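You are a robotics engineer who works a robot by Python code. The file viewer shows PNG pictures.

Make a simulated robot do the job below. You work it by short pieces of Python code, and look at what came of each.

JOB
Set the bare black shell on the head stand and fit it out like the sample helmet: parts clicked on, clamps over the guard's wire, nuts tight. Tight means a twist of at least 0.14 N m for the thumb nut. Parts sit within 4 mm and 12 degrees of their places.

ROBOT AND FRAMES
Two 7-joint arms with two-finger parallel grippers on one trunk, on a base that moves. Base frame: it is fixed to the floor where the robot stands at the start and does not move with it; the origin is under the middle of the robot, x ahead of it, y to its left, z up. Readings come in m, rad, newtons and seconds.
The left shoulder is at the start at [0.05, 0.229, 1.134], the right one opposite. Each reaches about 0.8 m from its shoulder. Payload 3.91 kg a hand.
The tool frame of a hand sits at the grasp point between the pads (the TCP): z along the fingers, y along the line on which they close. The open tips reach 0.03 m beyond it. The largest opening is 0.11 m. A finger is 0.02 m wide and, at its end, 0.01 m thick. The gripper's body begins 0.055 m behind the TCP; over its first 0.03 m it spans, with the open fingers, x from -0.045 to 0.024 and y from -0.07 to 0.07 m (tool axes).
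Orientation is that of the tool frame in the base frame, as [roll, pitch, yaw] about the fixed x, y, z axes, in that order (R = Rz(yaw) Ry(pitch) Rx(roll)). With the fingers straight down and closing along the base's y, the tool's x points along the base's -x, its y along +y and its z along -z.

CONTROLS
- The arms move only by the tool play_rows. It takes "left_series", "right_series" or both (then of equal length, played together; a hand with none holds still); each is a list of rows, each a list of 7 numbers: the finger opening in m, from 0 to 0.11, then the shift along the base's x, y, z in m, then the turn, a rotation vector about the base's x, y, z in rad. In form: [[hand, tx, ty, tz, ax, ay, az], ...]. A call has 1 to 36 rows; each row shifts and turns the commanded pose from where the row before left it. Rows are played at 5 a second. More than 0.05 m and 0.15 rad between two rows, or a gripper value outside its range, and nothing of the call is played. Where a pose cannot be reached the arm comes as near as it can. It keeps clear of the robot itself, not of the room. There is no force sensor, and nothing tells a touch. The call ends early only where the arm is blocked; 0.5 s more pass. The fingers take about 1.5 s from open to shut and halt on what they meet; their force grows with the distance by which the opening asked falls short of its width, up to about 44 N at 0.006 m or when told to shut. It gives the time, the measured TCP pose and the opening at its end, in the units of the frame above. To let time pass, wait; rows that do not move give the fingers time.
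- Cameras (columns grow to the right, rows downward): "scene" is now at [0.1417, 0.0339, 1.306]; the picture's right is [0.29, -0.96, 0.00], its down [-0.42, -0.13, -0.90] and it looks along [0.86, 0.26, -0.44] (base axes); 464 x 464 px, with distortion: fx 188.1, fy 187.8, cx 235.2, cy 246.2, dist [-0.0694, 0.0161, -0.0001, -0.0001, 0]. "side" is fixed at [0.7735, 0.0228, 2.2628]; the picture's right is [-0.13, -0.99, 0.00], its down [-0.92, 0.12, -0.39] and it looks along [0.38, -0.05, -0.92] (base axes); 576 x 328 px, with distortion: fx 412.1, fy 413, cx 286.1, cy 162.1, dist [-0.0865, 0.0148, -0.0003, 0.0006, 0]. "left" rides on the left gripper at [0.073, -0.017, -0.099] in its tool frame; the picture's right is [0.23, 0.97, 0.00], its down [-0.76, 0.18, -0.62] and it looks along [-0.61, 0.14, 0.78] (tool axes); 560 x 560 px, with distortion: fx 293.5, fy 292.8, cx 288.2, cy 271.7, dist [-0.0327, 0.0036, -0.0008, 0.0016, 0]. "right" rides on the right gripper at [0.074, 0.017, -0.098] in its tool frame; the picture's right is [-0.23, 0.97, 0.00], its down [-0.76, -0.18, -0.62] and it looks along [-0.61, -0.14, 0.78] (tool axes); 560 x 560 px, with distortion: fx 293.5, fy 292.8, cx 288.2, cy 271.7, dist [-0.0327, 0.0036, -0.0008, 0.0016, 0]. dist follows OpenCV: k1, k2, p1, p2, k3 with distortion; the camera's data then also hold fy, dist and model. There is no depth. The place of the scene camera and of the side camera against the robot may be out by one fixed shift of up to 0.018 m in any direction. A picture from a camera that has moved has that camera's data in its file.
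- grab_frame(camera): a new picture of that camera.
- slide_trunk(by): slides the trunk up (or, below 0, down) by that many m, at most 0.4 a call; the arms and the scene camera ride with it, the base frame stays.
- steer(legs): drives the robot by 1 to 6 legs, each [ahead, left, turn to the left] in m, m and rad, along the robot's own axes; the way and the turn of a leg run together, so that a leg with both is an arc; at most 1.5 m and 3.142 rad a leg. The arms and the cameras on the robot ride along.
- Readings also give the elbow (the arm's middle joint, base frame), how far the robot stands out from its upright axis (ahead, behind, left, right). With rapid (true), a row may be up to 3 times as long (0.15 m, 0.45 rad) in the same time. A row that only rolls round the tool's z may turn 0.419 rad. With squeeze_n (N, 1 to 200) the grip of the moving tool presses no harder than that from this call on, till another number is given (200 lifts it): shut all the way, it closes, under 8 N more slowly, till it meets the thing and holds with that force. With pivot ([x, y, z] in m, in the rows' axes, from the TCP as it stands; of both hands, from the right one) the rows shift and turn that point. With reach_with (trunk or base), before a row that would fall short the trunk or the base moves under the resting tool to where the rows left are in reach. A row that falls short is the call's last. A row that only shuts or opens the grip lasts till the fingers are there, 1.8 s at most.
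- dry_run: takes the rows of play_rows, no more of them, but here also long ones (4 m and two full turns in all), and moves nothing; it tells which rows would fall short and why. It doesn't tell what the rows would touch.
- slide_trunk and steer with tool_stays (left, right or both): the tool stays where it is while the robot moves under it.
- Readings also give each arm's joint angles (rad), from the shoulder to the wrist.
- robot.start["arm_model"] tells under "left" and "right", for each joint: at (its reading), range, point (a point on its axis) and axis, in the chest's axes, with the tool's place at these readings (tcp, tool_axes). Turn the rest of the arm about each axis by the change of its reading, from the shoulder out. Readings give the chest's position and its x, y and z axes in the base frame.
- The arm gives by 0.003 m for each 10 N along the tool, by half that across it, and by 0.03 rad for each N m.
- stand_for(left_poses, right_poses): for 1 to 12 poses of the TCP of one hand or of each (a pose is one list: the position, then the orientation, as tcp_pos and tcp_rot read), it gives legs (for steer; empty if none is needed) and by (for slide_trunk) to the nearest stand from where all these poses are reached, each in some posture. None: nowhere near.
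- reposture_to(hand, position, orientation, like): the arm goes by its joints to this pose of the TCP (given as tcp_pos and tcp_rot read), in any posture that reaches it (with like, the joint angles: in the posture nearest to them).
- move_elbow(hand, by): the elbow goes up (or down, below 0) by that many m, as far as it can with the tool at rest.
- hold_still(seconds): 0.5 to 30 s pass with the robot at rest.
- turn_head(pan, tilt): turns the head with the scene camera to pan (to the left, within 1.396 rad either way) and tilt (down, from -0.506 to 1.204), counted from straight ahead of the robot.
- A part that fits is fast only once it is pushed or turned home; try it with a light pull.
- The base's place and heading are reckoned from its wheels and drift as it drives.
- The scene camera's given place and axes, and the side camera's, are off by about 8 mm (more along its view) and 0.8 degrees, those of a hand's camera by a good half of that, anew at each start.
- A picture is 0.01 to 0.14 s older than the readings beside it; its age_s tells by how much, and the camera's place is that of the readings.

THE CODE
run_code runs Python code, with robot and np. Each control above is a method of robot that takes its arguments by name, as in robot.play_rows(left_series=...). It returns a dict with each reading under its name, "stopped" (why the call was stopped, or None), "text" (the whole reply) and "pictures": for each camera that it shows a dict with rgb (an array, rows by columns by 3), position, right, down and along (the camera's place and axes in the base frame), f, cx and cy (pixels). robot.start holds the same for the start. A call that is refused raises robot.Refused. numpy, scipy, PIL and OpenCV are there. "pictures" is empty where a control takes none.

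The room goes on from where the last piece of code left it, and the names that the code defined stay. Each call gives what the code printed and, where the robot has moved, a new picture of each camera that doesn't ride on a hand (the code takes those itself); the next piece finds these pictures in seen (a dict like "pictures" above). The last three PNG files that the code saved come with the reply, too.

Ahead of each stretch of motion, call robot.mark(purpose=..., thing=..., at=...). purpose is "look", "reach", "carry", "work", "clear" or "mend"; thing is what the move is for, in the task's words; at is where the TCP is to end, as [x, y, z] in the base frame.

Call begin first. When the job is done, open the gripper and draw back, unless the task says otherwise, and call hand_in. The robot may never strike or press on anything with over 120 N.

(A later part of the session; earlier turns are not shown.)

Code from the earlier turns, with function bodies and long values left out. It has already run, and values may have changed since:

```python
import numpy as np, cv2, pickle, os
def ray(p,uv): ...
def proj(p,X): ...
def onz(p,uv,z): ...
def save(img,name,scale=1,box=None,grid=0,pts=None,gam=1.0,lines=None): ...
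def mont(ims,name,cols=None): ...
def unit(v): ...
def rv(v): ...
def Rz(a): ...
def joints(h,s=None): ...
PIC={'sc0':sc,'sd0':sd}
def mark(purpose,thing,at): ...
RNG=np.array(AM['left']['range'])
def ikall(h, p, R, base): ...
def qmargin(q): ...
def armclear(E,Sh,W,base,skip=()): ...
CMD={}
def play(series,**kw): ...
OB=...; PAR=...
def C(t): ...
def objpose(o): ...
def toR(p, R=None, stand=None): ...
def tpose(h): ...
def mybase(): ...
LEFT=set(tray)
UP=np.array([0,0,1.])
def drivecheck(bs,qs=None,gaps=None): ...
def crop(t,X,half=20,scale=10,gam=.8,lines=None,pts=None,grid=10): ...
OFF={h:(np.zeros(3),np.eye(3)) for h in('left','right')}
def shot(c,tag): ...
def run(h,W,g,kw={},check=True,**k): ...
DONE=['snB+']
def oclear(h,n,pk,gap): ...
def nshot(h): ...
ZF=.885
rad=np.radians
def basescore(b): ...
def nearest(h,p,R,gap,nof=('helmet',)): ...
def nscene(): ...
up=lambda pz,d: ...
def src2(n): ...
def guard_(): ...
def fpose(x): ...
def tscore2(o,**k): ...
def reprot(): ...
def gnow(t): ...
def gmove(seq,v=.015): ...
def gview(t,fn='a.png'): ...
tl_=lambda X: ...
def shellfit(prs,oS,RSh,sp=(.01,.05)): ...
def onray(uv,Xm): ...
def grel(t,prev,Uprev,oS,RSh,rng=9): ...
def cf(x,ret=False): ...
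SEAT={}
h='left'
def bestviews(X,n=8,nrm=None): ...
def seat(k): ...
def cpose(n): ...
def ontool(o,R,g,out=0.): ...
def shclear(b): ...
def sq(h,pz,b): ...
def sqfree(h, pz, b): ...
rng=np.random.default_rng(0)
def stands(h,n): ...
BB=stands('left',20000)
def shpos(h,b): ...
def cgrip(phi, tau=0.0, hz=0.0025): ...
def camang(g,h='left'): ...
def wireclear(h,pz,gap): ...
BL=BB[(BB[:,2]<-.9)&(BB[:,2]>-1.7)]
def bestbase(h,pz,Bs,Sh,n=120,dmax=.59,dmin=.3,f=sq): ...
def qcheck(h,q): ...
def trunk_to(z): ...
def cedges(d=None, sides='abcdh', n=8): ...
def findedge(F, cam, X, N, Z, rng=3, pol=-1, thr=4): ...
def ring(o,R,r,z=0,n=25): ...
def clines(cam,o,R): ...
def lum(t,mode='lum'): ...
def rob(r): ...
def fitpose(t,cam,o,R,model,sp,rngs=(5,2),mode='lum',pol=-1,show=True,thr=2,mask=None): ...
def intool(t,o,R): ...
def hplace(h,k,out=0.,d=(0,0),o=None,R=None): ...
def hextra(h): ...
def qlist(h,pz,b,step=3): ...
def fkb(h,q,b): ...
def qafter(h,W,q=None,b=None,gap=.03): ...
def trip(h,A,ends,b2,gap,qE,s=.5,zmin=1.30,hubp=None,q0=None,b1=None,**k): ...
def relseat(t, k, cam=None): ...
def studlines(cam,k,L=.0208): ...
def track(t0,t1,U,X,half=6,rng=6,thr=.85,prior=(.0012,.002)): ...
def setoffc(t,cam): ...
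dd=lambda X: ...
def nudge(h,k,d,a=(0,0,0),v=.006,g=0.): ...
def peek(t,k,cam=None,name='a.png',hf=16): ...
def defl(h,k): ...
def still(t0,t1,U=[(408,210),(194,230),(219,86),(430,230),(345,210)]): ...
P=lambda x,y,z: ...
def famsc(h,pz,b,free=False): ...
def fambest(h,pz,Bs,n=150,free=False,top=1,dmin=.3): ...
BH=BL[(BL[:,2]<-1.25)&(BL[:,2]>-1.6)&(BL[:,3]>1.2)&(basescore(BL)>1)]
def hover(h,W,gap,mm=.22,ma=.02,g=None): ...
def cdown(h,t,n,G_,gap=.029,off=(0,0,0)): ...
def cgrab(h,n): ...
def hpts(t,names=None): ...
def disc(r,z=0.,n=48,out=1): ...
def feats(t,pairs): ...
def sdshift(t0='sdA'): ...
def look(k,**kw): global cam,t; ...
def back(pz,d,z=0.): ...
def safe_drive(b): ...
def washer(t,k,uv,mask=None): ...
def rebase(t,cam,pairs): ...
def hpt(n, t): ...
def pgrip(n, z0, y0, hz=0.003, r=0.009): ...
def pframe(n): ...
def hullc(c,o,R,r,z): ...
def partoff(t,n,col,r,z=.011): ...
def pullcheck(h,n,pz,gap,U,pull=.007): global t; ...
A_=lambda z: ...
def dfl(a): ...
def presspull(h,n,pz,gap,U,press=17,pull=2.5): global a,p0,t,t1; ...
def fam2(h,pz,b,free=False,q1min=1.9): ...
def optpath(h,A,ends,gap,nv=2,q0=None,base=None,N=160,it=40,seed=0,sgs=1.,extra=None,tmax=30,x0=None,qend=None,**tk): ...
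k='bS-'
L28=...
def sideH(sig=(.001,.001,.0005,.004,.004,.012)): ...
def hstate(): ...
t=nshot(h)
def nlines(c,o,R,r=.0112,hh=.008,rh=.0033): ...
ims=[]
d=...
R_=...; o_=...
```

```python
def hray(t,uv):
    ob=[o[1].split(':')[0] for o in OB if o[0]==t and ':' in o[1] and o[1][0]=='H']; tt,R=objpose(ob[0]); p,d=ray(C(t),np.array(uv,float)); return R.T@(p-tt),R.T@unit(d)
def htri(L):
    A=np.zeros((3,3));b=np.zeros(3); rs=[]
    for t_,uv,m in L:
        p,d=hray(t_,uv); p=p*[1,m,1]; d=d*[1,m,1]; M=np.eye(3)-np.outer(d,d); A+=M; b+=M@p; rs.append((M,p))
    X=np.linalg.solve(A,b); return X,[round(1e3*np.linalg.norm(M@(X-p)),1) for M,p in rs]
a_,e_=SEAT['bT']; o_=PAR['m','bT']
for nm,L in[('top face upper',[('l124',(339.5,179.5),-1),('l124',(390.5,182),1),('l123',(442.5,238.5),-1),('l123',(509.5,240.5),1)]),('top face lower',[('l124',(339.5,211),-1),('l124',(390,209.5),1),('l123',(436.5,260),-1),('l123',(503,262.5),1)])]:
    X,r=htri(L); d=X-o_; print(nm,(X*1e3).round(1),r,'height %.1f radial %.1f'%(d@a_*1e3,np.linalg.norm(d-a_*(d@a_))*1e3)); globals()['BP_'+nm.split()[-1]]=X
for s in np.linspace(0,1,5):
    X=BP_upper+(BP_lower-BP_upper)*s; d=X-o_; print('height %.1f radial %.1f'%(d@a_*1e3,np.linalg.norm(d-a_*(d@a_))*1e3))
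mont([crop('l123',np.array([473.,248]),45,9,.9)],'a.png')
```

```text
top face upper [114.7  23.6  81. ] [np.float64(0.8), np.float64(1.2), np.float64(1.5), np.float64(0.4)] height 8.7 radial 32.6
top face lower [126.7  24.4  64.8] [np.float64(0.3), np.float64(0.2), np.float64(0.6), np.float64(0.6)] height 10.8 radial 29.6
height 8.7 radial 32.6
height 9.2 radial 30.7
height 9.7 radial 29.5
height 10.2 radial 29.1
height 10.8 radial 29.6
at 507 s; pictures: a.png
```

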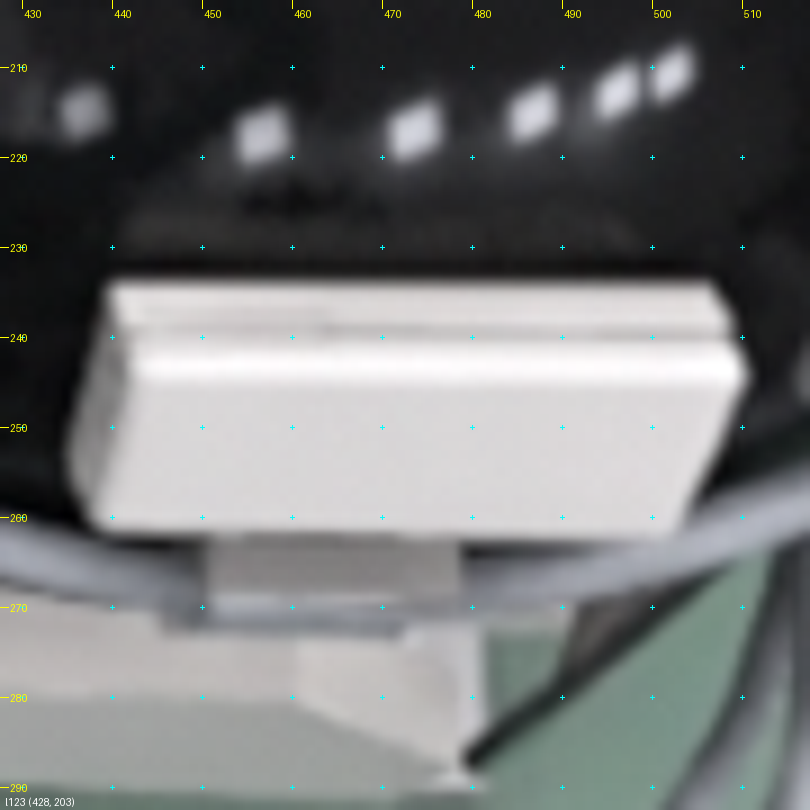

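```python
import time
import re
OFF[h]=(np.zeros(3),np.eye(3))
t=nshot('left'); print(t); ts=nscene(); print(ts); shot('side','sdA')
save(PIC[t],'a.png',1.5,gam=.7); save(PIC[ts],'b.png',2,gam=.7); save(PIC['sdA'],'c.png',2,gam=.7)
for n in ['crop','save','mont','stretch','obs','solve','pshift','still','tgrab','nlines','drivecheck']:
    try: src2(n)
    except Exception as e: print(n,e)
```

```text
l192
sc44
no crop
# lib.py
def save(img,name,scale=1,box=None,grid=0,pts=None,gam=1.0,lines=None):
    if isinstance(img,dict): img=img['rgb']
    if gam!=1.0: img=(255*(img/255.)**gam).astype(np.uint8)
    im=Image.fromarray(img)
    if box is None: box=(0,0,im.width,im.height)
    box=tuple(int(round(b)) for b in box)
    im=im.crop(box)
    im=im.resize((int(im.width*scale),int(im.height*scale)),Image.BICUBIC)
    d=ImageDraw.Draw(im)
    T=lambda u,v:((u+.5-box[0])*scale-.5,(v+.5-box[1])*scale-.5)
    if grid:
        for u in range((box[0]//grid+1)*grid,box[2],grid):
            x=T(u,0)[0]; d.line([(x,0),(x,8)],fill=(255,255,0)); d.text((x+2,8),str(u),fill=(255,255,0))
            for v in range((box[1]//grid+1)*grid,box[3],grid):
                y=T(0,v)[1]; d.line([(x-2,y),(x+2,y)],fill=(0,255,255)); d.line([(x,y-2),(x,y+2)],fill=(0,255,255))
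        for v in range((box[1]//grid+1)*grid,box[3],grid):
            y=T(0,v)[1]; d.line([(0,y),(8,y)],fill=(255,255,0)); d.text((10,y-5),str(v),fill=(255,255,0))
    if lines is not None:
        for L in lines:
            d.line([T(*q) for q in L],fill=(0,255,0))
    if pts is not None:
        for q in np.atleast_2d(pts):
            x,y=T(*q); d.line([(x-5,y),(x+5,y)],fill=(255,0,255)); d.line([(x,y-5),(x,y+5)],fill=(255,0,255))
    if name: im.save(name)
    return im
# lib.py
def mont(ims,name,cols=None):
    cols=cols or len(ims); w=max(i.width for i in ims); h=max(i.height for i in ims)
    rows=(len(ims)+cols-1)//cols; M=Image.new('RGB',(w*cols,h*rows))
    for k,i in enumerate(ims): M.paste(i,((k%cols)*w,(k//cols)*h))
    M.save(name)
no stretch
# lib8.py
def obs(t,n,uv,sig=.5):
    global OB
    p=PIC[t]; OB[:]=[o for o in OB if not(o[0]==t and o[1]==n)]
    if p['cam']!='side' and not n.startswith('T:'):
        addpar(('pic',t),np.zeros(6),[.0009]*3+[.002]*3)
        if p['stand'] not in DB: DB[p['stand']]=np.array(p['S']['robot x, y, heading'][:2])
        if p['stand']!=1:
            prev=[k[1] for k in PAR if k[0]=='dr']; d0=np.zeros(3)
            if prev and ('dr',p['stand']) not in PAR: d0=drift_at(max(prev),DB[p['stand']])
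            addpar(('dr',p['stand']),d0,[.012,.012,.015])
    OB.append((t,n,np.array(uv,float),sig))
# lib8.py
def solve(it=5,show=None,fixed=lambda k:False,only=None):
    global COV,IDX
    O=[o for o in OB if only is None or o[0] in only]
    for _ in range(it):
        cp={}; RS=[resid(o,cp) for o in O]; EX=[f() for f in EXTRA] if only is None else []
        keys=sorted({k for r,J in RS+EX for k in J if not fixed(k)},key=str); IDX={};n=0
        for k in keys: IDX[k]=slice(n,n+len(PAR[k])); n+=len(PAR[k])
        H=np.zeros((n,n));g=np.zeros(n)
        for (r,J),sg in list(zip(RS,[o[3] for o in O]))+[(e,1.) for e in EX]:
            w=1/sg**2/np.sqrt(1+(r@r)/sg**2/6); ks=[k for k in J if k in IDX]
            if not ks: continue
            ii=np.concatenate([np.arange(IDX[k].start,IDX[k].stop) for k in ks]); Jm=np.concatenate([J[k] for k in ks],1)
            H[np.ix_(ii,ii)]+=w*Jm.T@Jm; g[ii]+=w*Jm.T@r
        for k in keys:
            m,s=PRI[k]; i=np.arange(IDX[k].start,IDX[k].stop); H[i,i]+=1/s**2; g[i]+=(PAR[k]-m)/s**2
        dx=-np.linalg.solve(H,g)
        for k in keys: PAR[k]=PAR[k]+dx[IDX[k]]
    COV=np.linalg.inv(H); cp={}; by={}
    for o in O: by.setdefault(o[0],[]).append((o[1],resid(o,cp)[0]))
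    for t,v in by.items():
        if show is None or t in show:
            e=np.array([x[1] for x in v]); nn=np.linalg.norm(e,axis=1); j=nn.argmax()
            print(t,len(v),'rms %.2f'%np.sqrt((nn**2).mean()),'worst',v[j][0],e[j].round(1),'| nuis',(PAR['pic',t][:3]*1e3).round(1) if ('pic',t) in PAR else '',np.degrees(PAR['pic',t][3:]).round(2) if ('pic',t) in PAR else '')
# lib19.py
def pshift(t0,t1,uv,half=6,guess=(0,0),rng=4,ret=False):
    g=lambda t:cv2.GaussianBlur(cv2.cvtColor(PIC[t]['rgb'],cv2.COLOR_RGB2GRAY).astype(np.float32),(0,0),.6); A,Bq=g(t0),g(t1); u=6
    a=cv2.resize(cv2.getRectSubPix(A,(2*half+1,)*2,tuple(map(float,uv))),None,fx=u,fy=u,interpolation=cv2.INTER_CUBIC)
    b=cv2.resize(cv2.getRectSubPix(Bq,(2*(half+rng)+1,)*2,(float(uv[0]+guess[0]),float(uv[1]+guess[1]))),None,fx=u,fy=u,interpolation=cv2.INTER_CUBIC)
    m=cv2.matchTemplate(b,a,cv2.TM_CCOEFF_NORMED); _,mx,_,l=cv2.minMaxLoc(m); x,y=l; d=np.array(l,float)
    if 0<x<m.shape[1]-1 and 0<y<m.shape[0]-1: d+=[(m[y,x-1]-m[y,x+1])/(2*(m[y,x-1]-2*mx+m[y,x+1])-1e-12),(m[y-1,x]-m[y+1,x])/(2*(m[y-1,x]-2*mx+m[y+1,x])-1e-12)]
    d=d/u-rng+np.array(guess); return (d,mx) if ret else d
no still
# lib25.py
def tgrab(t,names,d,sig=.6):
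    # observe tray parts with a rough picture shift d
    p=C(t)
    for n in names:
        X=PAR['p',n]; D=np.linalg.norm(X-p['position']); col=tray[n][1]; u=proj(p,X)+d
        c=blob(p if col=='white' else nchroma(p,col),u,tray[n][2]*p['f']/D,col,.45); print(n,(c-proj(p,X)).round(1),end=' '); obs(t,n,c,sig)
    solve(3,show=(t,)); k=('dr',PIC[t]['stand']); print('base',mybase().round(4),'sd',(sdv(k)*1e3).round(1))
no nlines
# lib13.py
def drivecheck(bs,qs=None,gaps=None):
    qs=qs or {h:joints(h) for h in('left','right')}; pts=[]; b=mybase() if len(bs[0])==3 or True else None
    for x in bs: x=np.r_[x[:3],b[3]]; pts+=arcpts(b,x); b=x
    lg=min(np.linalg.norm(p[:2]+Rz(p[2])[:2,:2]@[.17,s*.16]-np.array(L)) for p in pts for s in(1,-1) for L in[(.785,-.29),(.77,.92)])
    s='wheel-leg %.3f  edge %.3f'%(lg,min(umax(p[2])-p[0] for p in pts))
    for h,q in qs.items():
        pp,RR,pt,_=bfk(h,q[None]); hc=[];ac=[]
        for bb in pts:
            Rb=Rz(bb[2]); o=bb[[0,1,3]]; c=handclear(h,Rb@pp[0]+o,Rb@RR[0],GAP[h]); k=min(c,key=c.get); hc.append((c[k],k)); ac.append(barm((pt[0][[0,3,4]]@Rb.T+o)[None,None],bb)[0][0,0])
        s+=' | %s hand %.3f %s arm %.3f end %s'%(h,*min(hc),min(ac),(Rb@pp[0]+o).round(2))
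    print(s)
at 507 s; pictures: a.png, b.png, c.png
```

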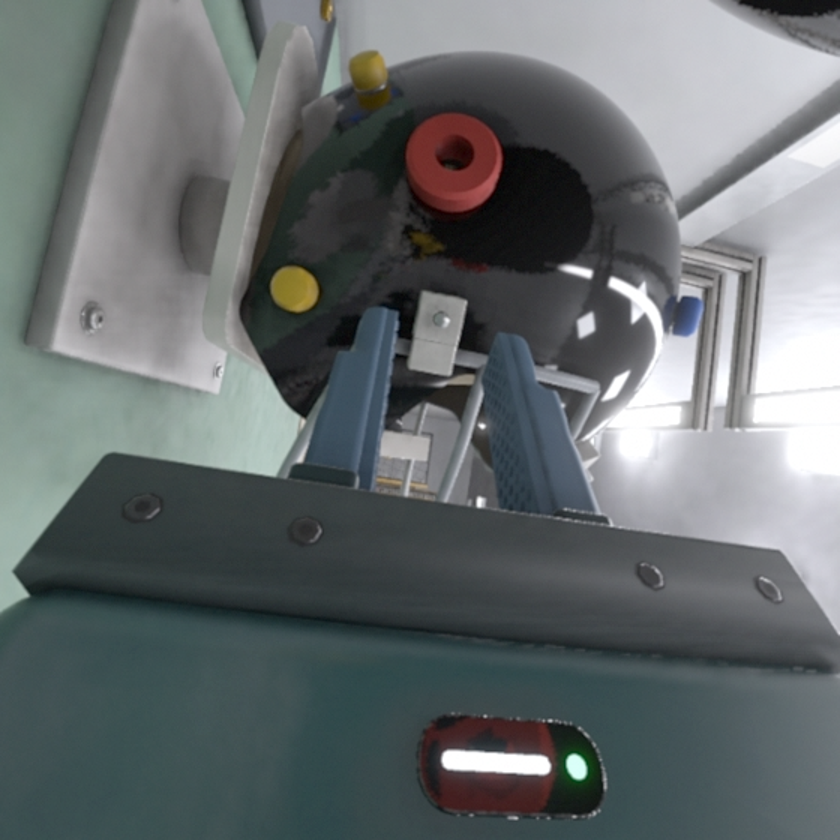

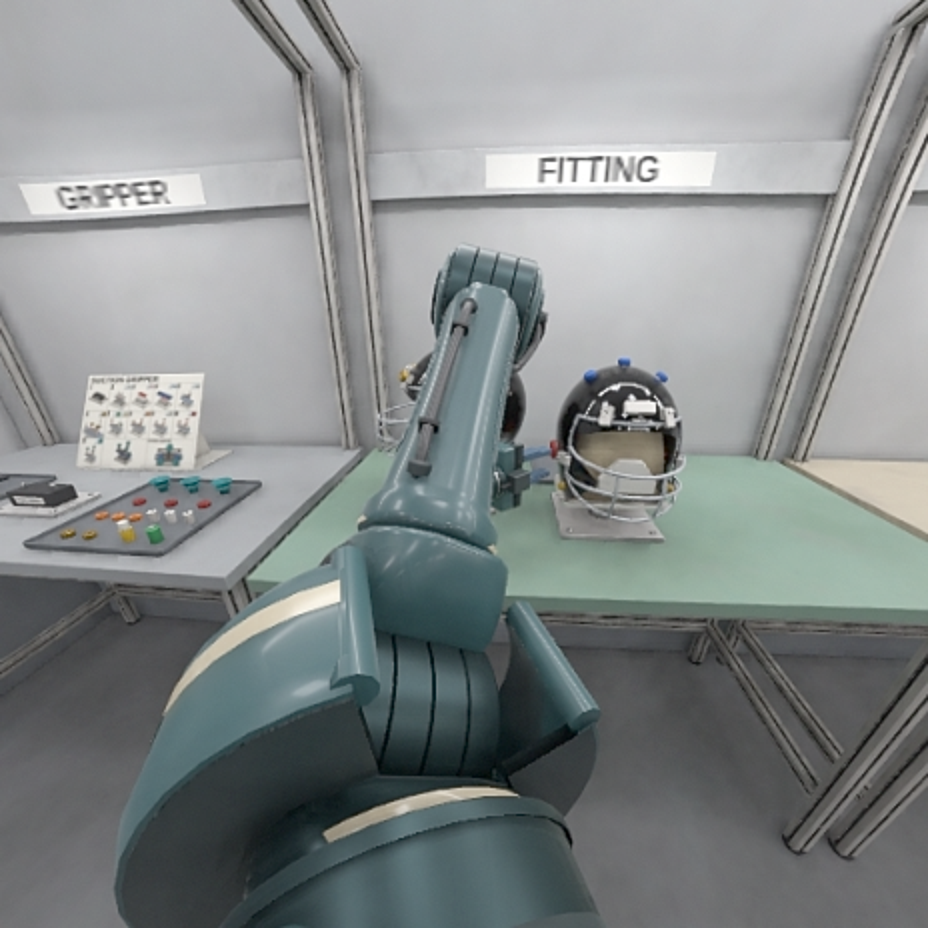

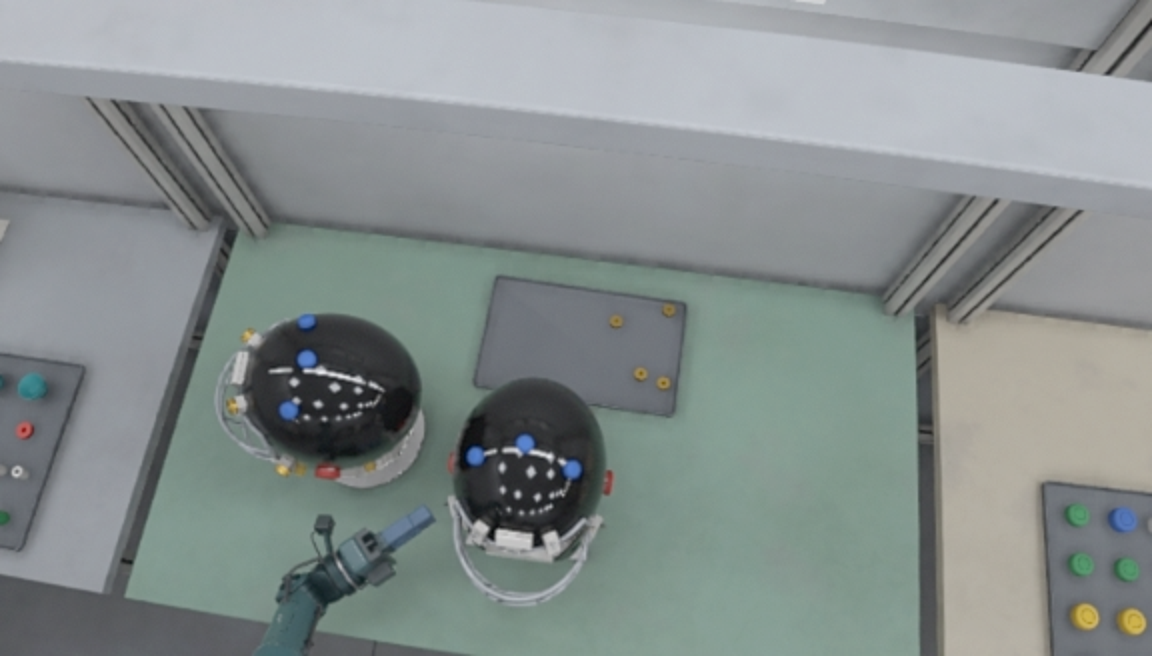

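```python
import inspect
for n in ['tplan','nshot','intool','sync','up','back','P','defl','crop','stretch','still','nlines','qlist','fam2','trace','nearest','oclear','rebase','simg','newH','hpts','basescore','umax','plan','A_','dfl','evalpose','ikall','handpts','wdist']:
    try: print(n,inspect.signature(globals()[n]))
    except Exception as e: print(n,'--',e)
import glob
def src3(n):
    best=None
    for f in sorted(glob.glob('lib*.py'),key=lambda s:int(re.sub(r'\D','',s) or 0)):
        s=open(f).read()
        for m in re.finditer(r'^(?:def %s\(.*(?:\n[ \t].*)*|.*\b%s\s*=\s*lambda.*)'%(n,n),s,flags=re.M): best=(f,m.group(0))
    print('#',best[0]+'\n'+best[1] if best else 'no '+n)
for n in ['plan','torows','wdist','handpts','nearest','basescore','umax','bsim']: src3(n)
print(LEFT, [ (n,PAR['p',n]) for n in sorted(LEFT)])
hstate()
for k in ['bT-','bT+','bS-','bS+']: print(k,seat(k)[0].round(4),seat(k)[1][:,2].round(3),seat(k)[1][:,0].round(3))
```

```text
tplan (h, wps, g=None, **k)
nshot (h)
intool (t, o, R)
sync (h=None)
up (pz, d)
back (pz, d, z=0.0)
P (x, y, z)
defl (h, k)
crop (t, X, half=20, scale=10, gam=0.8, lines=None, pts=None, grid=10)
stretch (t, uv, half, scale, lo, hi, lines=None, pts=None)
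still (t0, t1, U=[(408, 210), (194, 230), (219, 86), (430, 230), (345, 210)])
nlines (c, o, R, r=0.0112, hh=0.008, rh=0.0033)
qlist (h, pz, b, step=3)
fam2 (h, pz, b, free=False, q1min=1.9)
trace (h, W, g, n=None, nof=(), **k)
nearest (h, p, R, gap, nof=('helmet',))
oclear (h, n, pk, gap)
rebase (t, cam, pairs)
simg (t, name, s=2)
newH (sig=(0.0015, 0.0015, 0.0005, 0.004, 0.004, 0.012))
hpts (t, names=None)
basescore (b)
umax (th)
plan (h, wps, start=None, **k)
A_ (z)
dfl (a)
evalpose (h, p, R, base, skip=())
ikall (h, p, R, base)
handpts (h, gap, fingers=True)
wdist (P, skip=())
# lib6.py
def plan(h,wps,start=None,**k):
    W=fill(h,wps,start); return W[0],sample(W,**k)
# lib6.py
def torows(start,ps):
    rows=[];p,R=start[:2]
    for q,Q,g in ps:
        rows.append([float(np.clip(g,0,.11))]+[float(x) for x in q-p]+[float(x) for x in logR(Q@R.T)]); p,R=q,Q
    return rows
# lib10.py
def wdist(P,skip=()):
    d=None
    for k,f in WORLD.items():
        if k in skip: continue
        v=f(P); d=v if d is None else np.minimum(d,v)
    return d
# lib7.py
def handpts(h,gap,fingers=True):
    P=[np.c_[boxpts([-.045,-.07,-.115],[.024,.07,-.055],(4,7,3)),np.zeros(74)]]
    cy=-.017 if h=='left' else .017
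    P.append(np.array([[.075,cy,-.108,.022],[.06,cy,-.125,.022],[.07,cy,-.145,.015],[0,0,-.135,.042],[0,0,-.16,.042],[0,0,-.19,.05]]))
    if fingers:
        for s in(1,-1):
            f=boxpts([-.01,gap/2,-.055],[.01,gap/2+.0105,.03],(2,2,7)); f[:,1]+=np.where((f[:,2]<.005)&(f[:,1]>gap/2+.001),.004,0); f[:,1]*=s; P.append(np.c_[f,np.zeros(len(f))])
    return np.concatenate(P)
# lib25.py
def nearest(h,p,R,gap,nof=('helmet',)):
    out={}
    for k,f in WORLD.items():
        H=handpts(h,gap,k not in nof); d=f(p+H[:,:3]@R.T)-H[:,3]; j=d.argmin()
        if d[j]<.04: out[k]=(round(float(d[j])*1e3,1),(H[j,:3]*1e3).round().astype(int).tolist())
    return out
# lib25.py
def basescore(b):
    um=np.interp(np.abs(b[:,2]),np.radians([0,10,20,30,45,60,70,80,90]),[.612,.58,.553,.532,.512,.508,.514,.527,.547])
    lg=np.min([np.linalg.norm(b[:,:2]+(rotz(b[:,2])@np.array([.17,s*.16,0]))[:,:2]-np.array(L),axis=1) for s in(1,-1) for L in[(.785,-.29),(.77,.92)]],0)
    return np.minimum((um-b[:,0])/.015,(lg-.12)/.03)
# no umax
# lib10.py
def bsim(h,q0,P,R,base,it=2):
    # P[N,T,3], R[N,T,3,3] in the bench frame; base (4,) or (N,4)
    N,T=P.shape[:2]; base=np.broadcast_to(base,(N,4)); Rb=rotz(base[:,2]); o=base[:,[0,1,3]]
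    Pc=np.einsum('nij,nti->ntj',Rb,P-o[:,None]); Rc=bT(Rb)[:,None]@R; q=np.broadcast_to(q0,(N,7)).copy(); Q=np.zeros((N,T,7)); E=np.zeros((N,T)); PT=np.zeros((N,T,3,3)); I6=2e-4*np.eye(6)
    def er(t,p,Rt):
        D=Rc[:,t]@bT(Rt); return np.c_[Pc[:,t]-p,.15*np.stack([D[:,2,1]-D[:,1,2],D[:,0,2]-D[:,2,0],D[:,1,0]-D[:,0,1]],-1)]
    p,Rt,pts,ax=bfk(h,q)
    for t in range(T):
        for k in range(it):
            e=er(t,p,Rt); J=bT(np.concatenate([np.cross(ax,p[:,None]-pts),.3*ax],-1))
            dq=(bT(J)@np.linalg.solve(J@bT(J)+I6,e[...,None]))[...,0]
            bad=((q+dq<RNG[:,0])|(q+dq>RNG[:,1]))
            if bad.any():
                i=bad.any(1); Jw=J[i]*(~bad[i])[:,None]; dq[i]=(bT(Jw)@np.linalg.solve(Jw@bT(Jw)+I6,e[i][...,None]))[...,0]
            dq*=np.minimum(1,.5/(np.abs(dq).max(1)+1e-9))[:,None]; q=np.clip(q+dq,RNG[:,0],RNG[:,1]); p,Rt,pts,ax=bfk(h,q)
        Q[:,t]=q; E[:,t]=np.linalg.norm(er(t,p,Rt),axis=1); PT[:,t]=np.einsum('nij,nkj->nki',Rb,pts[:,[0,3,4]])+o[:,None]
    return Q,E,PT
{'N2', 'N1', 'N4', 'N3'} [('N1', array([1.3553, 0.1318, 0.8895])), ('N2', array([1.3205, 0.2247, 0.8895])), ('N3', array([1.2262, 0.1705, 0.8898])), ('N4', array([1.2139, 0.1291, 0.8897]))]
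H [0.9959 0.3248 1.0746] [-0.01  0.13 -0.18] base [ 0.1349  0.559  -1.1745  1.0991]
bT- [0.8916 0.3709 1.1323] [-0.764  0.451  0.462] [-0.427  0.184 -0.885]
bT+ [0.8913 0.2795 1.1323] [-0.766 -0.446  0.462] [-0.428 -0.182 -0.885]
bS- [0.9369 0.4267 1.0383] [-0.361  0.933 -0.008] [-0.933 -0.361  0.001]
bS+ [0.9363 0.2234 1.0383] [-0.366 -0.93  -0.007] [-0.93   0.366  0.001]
at 507 s; pictures: none, as the robot has not moved
```

```python
open('lib28.py','w').write(L28)
L29='''
def ngrip(n,yaw,tilt=0.,hz=.0012):
    # yaw: where the camera side points (bench frame); tilt about the closing line, >0 leans the hand toward its camera
    R=Rz(yaw)@np.diag([1.,-1,-1])@rv(np.array([0,-tilt,0])); c=np.r_[PAR['p',n][:2],ZF+.004]
    return c-R[:,2]*(.03+hz+.01*abs(np.sin(tilt))-.004),R
def nseat(k,phi,out=0.,hz=.0012):
    # phi 0: camera on the side away from the wire; growing phi tightens
    o,G=seat(k); R=G@np.diag([-1.,1,-1])@Rz(phi); return o+G[:,2]*(.0113+out+hz+.03),R
'''
exec(L29)
for k in ['bT-','bS-','bT+','bS+']:
    print(k)
    for ph in range(0,360,30):
        pz=nseat(k,rad(ph)); print(' ',ph,'wire %.1f'%(wireclear(h,pz,.028)*1e3),nearest(h,*pz,.028))
print(len(BB),len(BL),len(BH),BB.min(0),BB.max(0),BH.min(0),BH.max(0))
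```

```text
bT-
  0 wire 7.0 {}
  30 wire 5.4 {}
  60 wire 5.0 {}
  90 wire 5.1 {}
  120 wire 5.0 {}
  150 wire 5.1 {}
  180 wire 7.0 {}
  210 wire 5.4 {}
  240 wire 5.0 {}
  270 wire 5.1 {}
  300 wire 5.0 {}
  330 wire 5.1 {}
bS-
  0 wire 6.7 {'sample': (-9.4, [81, -17, -108])}
  30 wire 5.5 {'sample': (-18.1, [81, -17, -108])}
  60 wire 5.4 {'sample': (1.4, [81, -17, -108])}
  90 wire 5.3 {'sample': (17.2, [24, -61, -102])}
  120 wire 4.8 {'sample': (18.5, [-24, -61, -102])}
  150 wire 5.0 {'sample': (24.9, [-24, -61, -102])}
  180 wire 6.7 {'sample': (29.7, [-45, -22, -97])}
  210 wire 5.5 {'sample': (27.2, [-34, 42, -97])}
  240 wire 5.4 {'sample': (11.7, [-24, 61, -78])}
  270 wire 5.3 {'sample': (17.2, [-24, 61, -102])}
  300 wire 4.8 {'sample': (18.5, [24, 61, -102])}
  330 wire 5.0 {'sample': (0.7, [81, -17, -108])}
bT+
  0 wire 7.0 {}
  30 wire 5.1 {}
  60 wire 5.0 {}
  90 wire 5.1 {}
  120 wire 5.0 {}
  150 wire 5.4 {}
  180 wire 7.0 {}
  210 wire 5.1 {}
  240 wire 5.0 {}
  270 wire 5.1 {}
  300 wire 5.0 {}
  330 wire 5.4 {}
bS+
  0 wire 6.7 {}
  30 wire 5.0 {}
  60 wire 4.8 {}
  90 wire 5.3 {}
  120 wire 5.4 {}
  150 wire 5.5 {}
  180 wire 6.7 {}
  210 wire 5.0 {}
  240 wire 4.8 {}
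  270 wire 5.3 {}
  300 wire 5.4 {}
  330 wire 5.5 {}
129277 26550 2986 [ 0.   -0.5  -1.9   0.95] [0.6008 1.1    1.9    1.28  ] [ 0.0003 -0.4998 -1.6     1.2   ] [ 0.5294  1.0988 -1.2501  1.2799]
at 507 s; pictures: none, as the robot has not moved
```

```python
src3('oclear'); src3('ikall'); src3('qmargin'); print(RNG)
def bgrid(u,v,th,z): return np.array([[a,b,c,d] for a in u for b in v for c in th for d in z])
Bs=bgrid([.47,.50,.52,.535],np.arange(-.05,.55,.05),[-1.25,-1.4,-1.5,-1.57],[1.10,1.14,1.18,1.22,1.26]); Bs=Bs[(basescore(Bs)>.6)&(shclear(Bs)>.025)]; print(len(Bs))
t0=time.time()
for n in ['N2']:
    for yw in range(0,360,45):
        pz=ngrip(n,rad(yw)); print(n,yw,nearest(h,*pz,.032,nof=('table',)),oclear(h,n,pz,.032)); print('   ',fambest(h,pz,Bs,n=60,top=2))
print(time.time()-t0)
```

```text
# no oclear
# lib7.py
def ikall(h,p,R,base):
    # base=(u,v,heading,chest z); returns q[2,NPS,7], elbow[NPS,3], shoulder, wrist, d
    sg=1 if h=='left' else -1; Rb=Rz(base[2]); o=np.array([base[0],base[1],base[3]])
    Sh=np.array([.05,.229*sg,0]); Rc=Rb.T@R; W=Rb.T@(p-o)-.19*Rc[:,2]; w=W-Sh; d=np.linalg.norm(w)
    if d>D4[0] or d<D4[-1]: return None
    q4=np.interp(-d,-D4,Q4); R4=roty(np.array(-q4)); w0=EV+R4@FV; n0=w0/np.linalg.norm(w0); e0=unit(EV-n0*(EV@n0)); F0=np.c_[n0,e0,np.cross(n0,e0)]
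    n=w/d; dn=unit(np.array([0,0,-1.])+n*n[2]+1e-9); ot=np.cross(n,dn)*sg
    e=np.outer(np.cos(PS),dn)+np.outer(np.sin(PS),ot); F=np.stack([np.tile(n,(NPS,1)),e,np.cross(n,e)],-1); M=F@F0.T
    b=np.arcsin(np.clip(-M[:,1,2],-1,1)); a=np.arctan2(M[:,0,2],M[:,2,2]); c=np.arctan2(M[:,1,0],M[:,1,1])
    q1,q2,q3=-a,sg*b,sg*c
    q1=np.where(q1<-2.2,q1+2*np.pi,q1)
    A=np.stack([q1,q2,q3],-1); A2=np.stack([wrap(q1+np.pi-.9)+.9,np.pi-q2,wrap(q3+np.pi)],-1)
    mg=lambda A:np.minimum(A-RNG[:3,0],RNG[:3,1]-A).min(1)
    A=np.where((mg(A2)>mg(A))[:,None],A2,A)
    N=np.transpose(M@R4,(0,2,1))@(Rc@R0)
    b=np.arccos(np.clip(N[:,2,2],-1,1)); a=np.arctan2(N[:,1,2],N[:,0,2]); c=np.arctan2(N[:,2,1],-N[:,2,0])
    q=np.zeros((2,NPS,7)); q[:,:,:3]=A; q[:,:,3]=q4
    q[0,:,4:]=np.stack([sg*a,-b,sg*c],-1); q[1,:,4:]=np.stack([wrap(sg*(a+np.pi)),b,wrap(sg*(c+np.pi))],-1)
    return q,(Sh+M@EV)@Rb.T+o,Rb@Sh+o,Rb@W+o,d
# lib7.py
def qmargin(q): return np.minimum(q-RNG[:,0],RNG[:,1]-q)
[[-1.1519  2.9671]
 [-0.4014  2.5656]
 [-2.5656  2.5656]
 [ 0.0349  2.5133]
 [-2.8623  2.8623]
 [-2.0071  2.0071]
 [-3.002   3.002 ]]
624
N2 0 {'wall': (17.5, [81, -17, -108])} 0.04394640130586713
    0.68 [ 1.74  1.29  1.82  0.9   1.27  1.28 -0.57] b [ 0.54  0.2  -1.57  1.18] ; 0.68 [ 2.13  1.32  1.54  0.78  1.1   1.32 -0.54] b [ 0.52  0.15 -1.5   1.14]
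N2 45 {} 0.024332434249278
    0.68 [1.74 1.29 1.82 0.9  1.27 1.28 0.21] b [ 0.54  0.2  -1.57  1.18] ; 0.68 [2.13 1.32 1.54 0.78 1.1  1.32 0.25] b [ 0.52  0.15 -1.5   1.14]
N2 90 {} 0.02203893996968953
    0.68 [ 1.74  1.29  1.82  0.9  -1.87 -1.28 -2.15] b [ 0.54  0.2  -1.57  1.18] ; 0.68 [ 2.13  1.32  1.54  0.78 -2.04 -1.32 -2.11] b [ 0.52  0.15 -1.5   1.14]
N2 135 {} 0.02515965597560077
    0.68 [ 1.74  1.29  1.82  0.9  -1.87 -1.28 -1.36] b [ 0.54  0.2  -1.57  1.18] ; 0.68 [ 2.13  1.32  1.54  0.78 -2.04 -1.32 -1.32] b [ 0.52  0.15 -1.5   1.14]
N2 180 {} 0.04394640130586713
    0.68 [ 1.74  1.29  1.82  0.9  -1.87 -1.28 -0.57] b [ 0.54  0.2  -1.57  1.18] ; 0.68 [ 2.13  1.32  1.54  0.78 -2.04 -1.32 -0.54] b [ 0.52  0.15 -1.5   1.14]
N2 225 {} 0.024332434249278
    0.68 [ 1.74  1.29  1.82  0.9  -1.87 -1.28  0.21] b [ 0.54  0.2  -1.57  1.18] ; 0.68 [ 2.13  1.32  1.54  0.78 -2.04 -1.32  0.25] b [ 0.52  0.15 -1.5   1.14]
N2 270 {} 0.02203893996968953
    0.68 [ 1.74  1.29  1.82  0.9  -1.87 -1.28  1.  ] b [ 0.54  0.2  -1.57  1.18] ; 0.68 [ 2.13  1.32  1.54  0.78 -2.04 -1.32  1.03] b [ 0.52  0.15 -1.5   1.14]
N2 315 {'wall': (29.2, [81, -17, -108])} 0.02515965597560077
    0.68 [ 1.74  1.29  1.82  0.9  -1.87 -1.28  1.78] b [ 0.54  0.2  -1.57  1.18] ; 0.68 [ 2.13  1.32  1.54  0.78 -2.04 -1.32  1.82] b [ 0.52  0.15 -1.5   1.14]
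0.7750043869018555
at 507 s; pictures: none, as the robot has not moved
```

```python
def postures(h,pz,b,free=True,step=2,thr=.25):
    r=ikall(h,pz[0],pz[1],np.array(b))
    if r is None: print('none'); return
    q,E,Sh,W,d=r; m=qmargin(q); c,s=armclear(E,Sh,W,np.array(b),()); sc=np.minimum(m[...,:6 if free else 7].min(-1),np.minimum(c*10,s*10+.15)[None])
    for br in(0,1):
        for j in range(0,q.shape[1],step):
            if sc[br,j]>thr and q[br,j,0]>.9: print('  br',br,'%.2f'%sc[br,j],q[br,j].round(2),'elbow',E[j].round(2),'clear %.3f'%c[j])
for k,b in [('bT-',(0.11,0.59,-1.45,1.26)),('bT-',(0.2,0.6,-1.5,1.20)),('bT+',(0.17,0.21,-1.40,1.26)),('bS+',(0.42,-0.04,-1.57,1.26)),('bS-',(0.135,0.559,-1.1745,1.10))]:
    print(k,b); postures(h,nseat(k,0),b)
print(joints(h).round(2))
```

```text
bT- (0.11, 0.59, -1.45, 1.26)
  br 0 0.34 [ 2.63  0.54  2.    1.92 -0.58 -0.7   0.64] elbow [0.53 0.46 1.48] clear 0.138
  br 0 0.56 [ 2.41  0.46  1.95  1.92 -0.62 -0.82  0.9 ] elbow [0.52 0.4  1.46] clear 0.138
  br 0 0.59 [ 2.19  0.39  1.89  1.92 -0.62 -0.95  1.13] elbow [0.5  0.35 1.42] clear 0.138
  br 0 0.59 [ 1.97  0.33  1.81  1.92 -0.59 -1.08  1.34] elbow [0.49 0.32 1.37] clear 0.138
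  br 0 0.59 [ 1.76  0.29  1.72  1.92 -0.53 -1.19  1.54] elbow [0.48 0.3  1.31] clear 0.138
  br 0 0.59 [ 1.54  0.27  1.62  1.92 -0.45 -1.29  1.74] elbow [0.48 0.29 1.25] clear 0.138
  br 0 0.59 [ 1.32  0.27  1.52  1.92 -0.35 -1.38  1.95] elbow [0.48 0.3  1.19] clear 0.138
  br 0 0.57 [ 1.1   0.29  1.43  1.92 -0.24 -1.44  2.16] elbow [0.48 0.32 1.13] clear 0.138
  br 0 0.38 [ 2.    2.18 -1.82  1.92  0.62 -0.93 -2.22] elbow [0.59 0.74 1.19] clear 0.138
  br 0 0.42 [ 1.63  2.15 -1.66  1.92  0.62 -0.8  -1.99] elbow [0.59 0.75 1.25] clear 0.138
  br 0 0.42 [ 1.24  2.15 -1.49  1.92  0.57 -0.68 -1.72] elbow [0.6  0.74 1.31] clear 0.138
  br 1 0.30 [ 2.63  0.54  2.    1.92  2.56  0.7  -2.5 ] elbow [0.53 0.46 1.48] clear 0.138
  br 1 0.34 [ 2.41  0.46  1.95  1.92  2.52  0.82 -2.24] elbow [0.52 0.4  1.46] clear 0.138
  br 1 0.34 [ 2.19  0.39  1.89  1.92  2.52  0.95 -2.02] elbow [0.5  0.35 1.42] clear 0.138
  br 1 0.31 [ 1.97  0.33  1.81  1.92  2.55  1.08 -1.8 ] elbow [0.49 0.32 1.37] clear 0.138
  br 1 0.34 [ 2.    2.18 -1.82  1.92 -2.52  0.93  0.92] elbow [0.59 0.74 1.19] clear 0.138
  br 1 0.34 [ 1.63  2.15 -1.66  1.92 -2.52  0.8   1.15] elbow [0.59 0.75 1.25] clear 0.138
  br 1 0.29 [ 1.24  2.15 -1.49  1.92 -2.58  0.68  1.42] elbow [0.6  0.74 1.31] clear 0.138
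bT- (0.2, 0.6, -1.5, 1.2)
  br 0 0.26 [ 2.56  0.16  1.84  2.25 -0.68 -0.82  0.93] elbow [0.51 0.4  1.45] clear 0.138
  br 0 0.26 [ 2.33  0.11  1.75  2.25 -0.72 -0.97  1.17] elbow [0.5  0.35 1.41] clear 0.138
  br 0 0.26 [ 2.1   0.08  1.65  2.25 -0.72 -1.13  1.37] elbow [0.5  0.3  1.35] clear 0.138
  br 0 0.26 [ 1.86  0.07  1.55  2.25 -0.68 -1.28  1.57] elbow [0.5  0.28 1.29] clear 0.138
  br 0 0.26 [ 1.63  0.09  1.45  2.25 -0.62 -1.43  1.77] elbow [0.5  0.26 1.22] clear 0.138
  br 0 0.26 [ 1.4   0.13  1.35  2.25 -0.53 -1.56  1.97] elbow [0.51 0.27 1.15] clear 0.138
  br 0 0.26 [ 1.17  0.19  1.27  2.25 -0.41 -1.67  2.18] elbow [0.53 0.29 1.09] clear 0.138
  br 0 0.26 [ 0.95  0.27  1.2   2.25 -0.27 -1.75  2.41] elbow [0.55 0.33 1.03] clear 0.138
  br 0 0.26 [ 2.2   2.27 -1.69  2.25  0.65 -1.35 -2.29] elbow [0.67 0.73 1.09] clear 0.138
  br 0 0.26 [ 1.84  2.26 -1.54  2.25  0.7  -1.2  -2.09] elbow [0.67 0.76 1.15] clear 0.138
  br 0 0.26 [ 1.48  2.29 -1.38  2.25  0.72 -1.05 -1.89] elbow [0.66 0.77 1.22] clear 0.138
  br 1 0.26 [ 2.56  0.16  1.84  2.25  2.46  0.82 -2.21] elbow [0.51 0.4  1.45] clear 0.138
  br 1 0.26 [ 2.33  0.11  1.75  2.25  2.42  0.97 -1.98] elbow [0.5  0.35 1.41] clear 0.138
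  br 1 0.26 [ 2.1   0.08  1.65  2.25  2.42  1.13 -1.77] elbow [0.5  0.3  1.35] clear 0.138
  br 1 0.26 [ 1.86  0.07  1.55  2.25  2.46  1.28 -1.57] elbow [0.5  0.28 1.29] clear 0.138
  br 1 0.26 [ 1.63  0.09  1.45  2.25  2.52  1.43 -1.38] elbow [0.5  0.26 1.22] clear 0.138
  br 1 0.26 [ 2.2   2.27 -1.69  2.25 -2.49  1.35  0.85] elbow [0.67 0.73 1.09] clear 0.138
  br 1 0.26 [ 1.84  2.26 -1.54  2.25 -2.44  1.2   1.05] elbow [0.67 0.76 1.15] clear 0.138
  br 1 0.26 [ 1.48  2.29 -1.38  2.25 -2.42  1.05  1.25] elbow [0.66 0.77 1.22] clear 0.138
bT+ (0.17, 0.21, -1.4, 1.26)
  br 0 0.31 [ 2.49  0.41  1.84  2.21  0.49 -0.51  0.28] elbow [0.57 0.05 1.48] clear 0.138
  br 0 0.31 [ 2.25  0.35  1.81  2.21  0.16 -0.43  0.78] elbow [0.57 0.   1.43] clear 0.138
  br 0 0.31 [ 2.01  0.31  1.76  2.21 -0.25 -0.44  1.35] elbow [ 0.56 -0.04  1.38] clear 0.138
  br 0 0.31 [ 1.78  0.27  1.7   2.21 -0.55 -0.54  1.82] elbow [ 0.55 -0.07  1.32] clear 0.138
  br 0 0.31 [ 1.54  0.25  1.64  2.21 -0.72 -0.68  2.15] elbow [ 0.55 -0.08  1.25] clear 0.138
  br 0 0.31 [ 1.3   0.24  1.57  2.21 -0.79 -0.84  2.4 ] elbow [ 0.54 -0.07  1.18] clear 0.138
  br 0 0.31 [ 1.06  0.25  1.5   2.21 -0.8  -1.01  2.61] elbow [ 0.54 -0.04  1.12] clear 0.138
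  br 1 0.27 [ 1.78  0.27  1.7   2.21  2.59  0.54 -1.33] elbow [ 0.55 -0.07  1.32] clear 0.138
  br 1 0.31 [ 1.54  0.25  1.64  2.21  2.42  0.68 -0.99] elbow [ 0.55 -0.08  1.25] clear 0.138
  br 1 0.31 [ 1.3   0.24  1.57  2.21  2.35  0.84 -0.74] elbow [ 0.54 -0.07  1.18] clear 0.138
  br 1 0.31 [ 1.06  0.25  1.5   2.21  2.34  1.01 -0.53] elbow [ 0.54 -0.04  1.12] clear 0.138
bS+ (0.42, -0.04, -1.57, 1.26)
  br 0 0.33 [ 1.98  1.33  2.22  2.19  1.12 -1.24 -0.93] elbow [ 0.95 -0.15  1.27] clear 0.113
  br 1 0.33 [ 1.98  1.33  2.22  2.19 -2.02  1.24  2.21] elbow [ 0.95 -0.15  1.27] clear 0.113
bS- (0.135, 0.559, -1.1745, 1.1)
  br 0 0.40 [ 2.46  0.86  2.09  1.39 -1.16 -1.55  2.34] elbow [0.64 0.58 1.24] clear 0.040
  br 0 0.31 [ 2.24  0.78  2.05  1.39 -0.96 -1.7   2.42] elbow [0.64 0.53 1.22] clear 0.040
  br 0 0.40 [ 0.91  1.93 -1.44  1.39 -2.27 -0.74  2.46] elbow [0.61 0.78 1.16] clear 0.040
  br 1 0.40 [ 2.46  0.86  2.09  1.39  1.98  1.55 -0.81] elbow [0.64 0.58 1.24] clear 0.040
  br 1 0.31 [ 2.24  0.78  2.05  1.39  2.19  1.7  -0.72] elbow [0.64 0.53 1.22] clear 0.040
  br 1 0.40 [ 2.21  2.03 -2.04  1.39 -0.37  0.61  0.11] elbow [0.59 0.8  1.02] clear 0.040
  br 1 0.40 [ 1.84  1.96 -1.9   1.39  0.08  0.58 -0.19] elbow [0.6  0.8  1.07] clear 0.040
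  br 1 0.40 [ 1.39  1.92 -1.68  1.39  0.51  0.63 -0.47] elbow [0.61 0.8  1.11] clear 0.040
  br 1 0.40 [ 0.91  1.93 -1.44  1.39  0.87  0.74 -0.68] elbow [0.61 0.78 1.16] clear 0.040
[ 2.58  0.7   2.05  1.83  2.32  1.43 -1.08]
at 507 s; pictures: none, as the robot has not moved
```

```python
L29+='''
def brsc(h,pz,b,br,free=True,q6min=.55):
    r=ikall(h,pz[0],pz[1],np.array(b))
    if r is None: return -1,None
    q,E,Sh,W,d=r; q=q[br]; m=qmargin(q); c,s=armclear(E,Sh,W,np.array(b),()); sc=np.minimum(m[...,:6 if free else 7].min(-1),np.minimum(c*10,s*10+.15)); sc=np.minimum(sc,np.abs(q[:,5])-q6min+.4)
    sc=np.where((q[...,0]>.9)&(q[...,2]>.8)&(q[...,1]<1.6),sc,-1); j=sc.argmax(); return sc[j],q[j]
def brbest(h,pz,Bs,br,bref,w=.3,n=900,top=4,free=True,cap=.5):
    Sh=shpos(h,Bs); d=np.linalg.norm(Sh-(pz[0]-.19*pz[1][:,2]),axis=1); i=np.flatnonzero((d<.585)&(d>.28)); i=i[rng.permutation(len(i))[:n]]
    r=[(*brsc(h,pz,Bs[j],br,free),Bs[j]) for j in i]; r.sort(key=lambda x:-(min(x[0],cap)-w*(np.linalg.norm(x[2][:2]-bref[:2])+.25*abs(x[2][2]-bref[2])+.5*abs(x[2][3]-bref[3]))))
    for s,q,b in r[:top]: print('  br%d %.2f'%(br,s),None if q is None else q.round(2),'b',b.round(2))
'''
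exec(L29)
Bs=bgrid(np.arange(.05,.54,.06),np.arange(-.25,1.0,.06),[-1.1,-1.3,-1.5,-1.7],[1.10,1.18,1.26]); Bs=Bs[(basescore(Bs)>.6)&(shclear(Bs)>.025)]; print(len(Bs)); BN=Bs
for k in ['bT-','bS-','bT+','bS+']:
    print(k)
    for br in(1,0): brbest(h,nseat(k,0),Bs,br,np.array([.52,.2,-1.5,1.2]),n=1500,top=3)
```

```text
2038
bT-
  br1 0.52 [ 2.44  0.96  1.29  1.82  2.24  1.49 -2.09] b [ 0.11  0.35 -1.5   1.26]
  br1 0.57 [ 2.4   0.68  1.26  1.89  2.15  1.4  -1.9 ] b [ 0.11  0.41 -1.5   1.18]
  br1 0.55 [ 2.3   0.82  1.46  1.91  2.32  1.41 -2.06] b [ 0.11  0.41 -1.5   1.26]
  br0 0.52 [ 2.44  0.96  1.29  1.82 -0.9  -1.49  1.06] b [ 0.11  0.35 -1.5   1.26]
  br0 0.57 [ 2.4   0.68  1.26  1.89 -0.99 -1.4   1.24] b [ 0.11  0.41 -1.5   1.18]
  br0 0.60 [ 2.3   0.82  1.46  1.91 -0.83 -1.41  1.08] b [ 0.11  0.41 -1.5   1.26]
bS-
  br1 0.40 [ 2.47  1.23  2.01  1.12  1.93  1.6  -0.81] b [ 0.11  0.53 -1.3   1.18]
  br1 0.40 [ 2.38  1.33  2.11  1.33  2.06  1.6  -1.09] b [ 0.17  0.65 -1.5   1.26]
  br1 0.39 [ 2.44  1.03  2.08  1.5   2.01  1.62 -1.03] b [ 0.17  0.59 -1.3   1.18]
  br0 0.40 [ 2.47  1.23  2.01  1.12 -1.22 -1.6   2.33] b [ 0.11  0.53 -1.3   1.18]
  br0 0.40 [ 2.38  1.33  2.11  1.33 -1.08 -1.6   2.05] b [ 0.17  0.65 -1.5   1.26]
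  br0 0.39 [ 2.44  1.03  2.08  1.5  -1.13 -1.62  2.11] b [ 0.17  0.59 -1.3   1.18]
bT+
  br1 0.51 [ 1.91  1.22  0.85  2.01  2.31  1.48 -1.22] b [ 0.23 -0.01 -1.5   1.1 ]
  br1 0.51 [ 2.41  1.01  0.93  1.91  2.35  0.95 -1.57] b [ 0.17 -0.01 -1.5   1.18]
  br1 0.56 [1.06 0.19 1.02 1.95 1.75 1.23 0.07] b [ 0.17  0.41 -1.5   1.18]
  br0 0.58 [ 2.04  1.37  0.98  1.93 -0.64 -1.38  1.72] b [ 0.23 -0.07 -1.5   1.18]
  br0 0.51 [ 1.91  1.22  0.85  2.01 -0.83 -1.48  1.92] b [ 0.23 -0.01 -1.5   1.1 ]
  br0 0.57 [ 0.96  1.55  1.97  1.94 -0.6  -1.4   1.83] b [ 0.23 -0.01 -1.7   1.18]
bS+
  br1 0.53 [ 1.54  0.13  2.02  1.82 -0.3   0.81  0.6 ] b [ 0.29  0.23 -1.5   1.18]
  br1 0.52 [ 1.54  0.16  2.04  1.95 -0.23  0.83  0.6 ] b [ 0.35  0.29 -1.7   1.18]
  br1 0.52 [1.12 0.12 2.01 1.77 0.2  0.68 0.41] b [ 0.29  0.17 -1.5   1.26]
  br0 0.52 [ 1.97  0.2   2.05  1.91  2.34 -0.96 -2.33] b [ 0.29  0.23 -1.5   1.1 ]
  br0 0.54 [ 2.29  0.86  2.02  1.94  1.73 -1.12 -1.77] b [ 0.29  0.17 -1.7   1.18]
  br0 0.50 [ 2.21  0.39  2.06  2.02  1.94 -1.03 -2.04] b [ 0.29  0.17 -1.5   1.1 ]
at 507 s; pictures: none, as the robot has not moved
```

```python
open('lib29.py','w').write(L29)
n='N2'; pk=ngrip(n,rad(285)); hv=up(pk,.06); b2=np.array([.515,.2,-1.5,1.18])
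print(brsc(h,hv,b2,1,False),brsc(h,pk,b2,1,False),basescore(b2[None]))
qE=brsc(h,hv,b2,1,False)[1]
A=[tpose(h)]
res=[]
for s_,sd in[(.4,0),(.6,1)]:
    r=trip(h,A,[hv,pk],b2,.032,qE,s=s_,seed=sd,it=45,tmax=50); res.append(r); print(r['s'],r['q'].round(2),r['qe'].round(2))
```

```text
(np.float64(0.6360886144638062), array([ 2.0805,  1.2123,  1.5861,  0.8076,  1.0926,  1.3475, -1.7729])) (np.float64(0.5037781494855881), array([ 1.6374,  1.2562,  1.9188,  0.7613,  1.2509,  1.3069, -1.7801])) [1.5925]
cem 45 its best 0.746
m 1.31 arm 5.52 self 6.19 body 1.48 fing 2.37 err 1.49 el 2.53 rows 7 q [ 2.57  0.48  1.46  1.26  1.54  1.61 -0.71]
m 1.31 arm 1.50 self 6.56 body 2.42 fing 3.91 err 1.49 el 1.47 rows 11 q [ 1.91  1.18  1.92  0.84  1.    1.19 -1.72]
[1. 1. 1. 1. 1.] b2 [ 0.519  0.224 -1.472  1.18 ] drive 0.58 hub [0.894 0.551 1.197] -> [ 1.243 -0.006  1.278]
1.0 [ 2.57  0.48  1.46  1.26  1.54  1.61 -0.71] [ 1.91  1.18  1.92  0.84  1.    1.19 -1.72]
cem 45 its best 0.744
m 1.30 arm 5.52 self 6.10 body 2.21 fing 1.80 err 1.49 el 2.60 rows 9 q [ 2.57  0.52  1.29  1.29  1.49  1.62 -0.93]
m 1.38 arm 1.50 self 6.75 body 2.41 fing 3.82 err 1.49 el 1.44 rows 10 q [ 1.91  1.18  1.93  0.83  0.99  1.19 -1.71]
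[1. 1. 1. 1. 1.] b2 [ 0.518  0.221 -1.465  1.18 ] drive 0.58 hub [0.886 0.626 1.192] -> [1.257 0.07  1.273]
1.0 [ 2.57  0.52  1.29  1.29  1.49  1.62 -0.93] [ 1.91  1.18  1.93  0.83  0.99  1.19 -1.71]
at 507 s; pictures: none, as the robot has not moved
```

```python
r=res[0]; NAME='thumb nut'
mark('reach',NAME,toR(pk[0]))
run(h,r['W1'],.032); qcheck(h,r['q']); t=nshot(h); print(t)
trunk_to(r['b2'][3]); t2=nshot(h); print(mybase(),tpose(h)[0])
drivecheck([r['b2']])
mont([save(PIC[x],None,1.4,gam=.7) for x in(t,t2)],'a.png')
```

```text
left at [0.8885 0.5565 1.1945] meas-cmd mm [-1.1 -2.4 -2.9] deg [0.08 0.41 0.2 ] gap 0.0319 q [ 2.54  0.47  1.45  1.29  1.56  1.63 -0.72] elb [0.57 0.54 1.32] cz 1.0991
q diff [-0.02 -0.01 -0.01  0.02  0.02  0.01 -0.  ] margin 0.38
l193
[ 0.1349  0.559  -1.1745  1.1816] [0.8923 0.5482 1.2744]
wheel-leg 0.371  edge 0.016 | left hand 0.043 helmet arm 0.138 end [ 1.24 -0.01  1.28] | right hand 0.155 sample arm 0.138 end [ 0.46 -0.29  1.24]
at 511 s; pictures: scene, side, a.png
```

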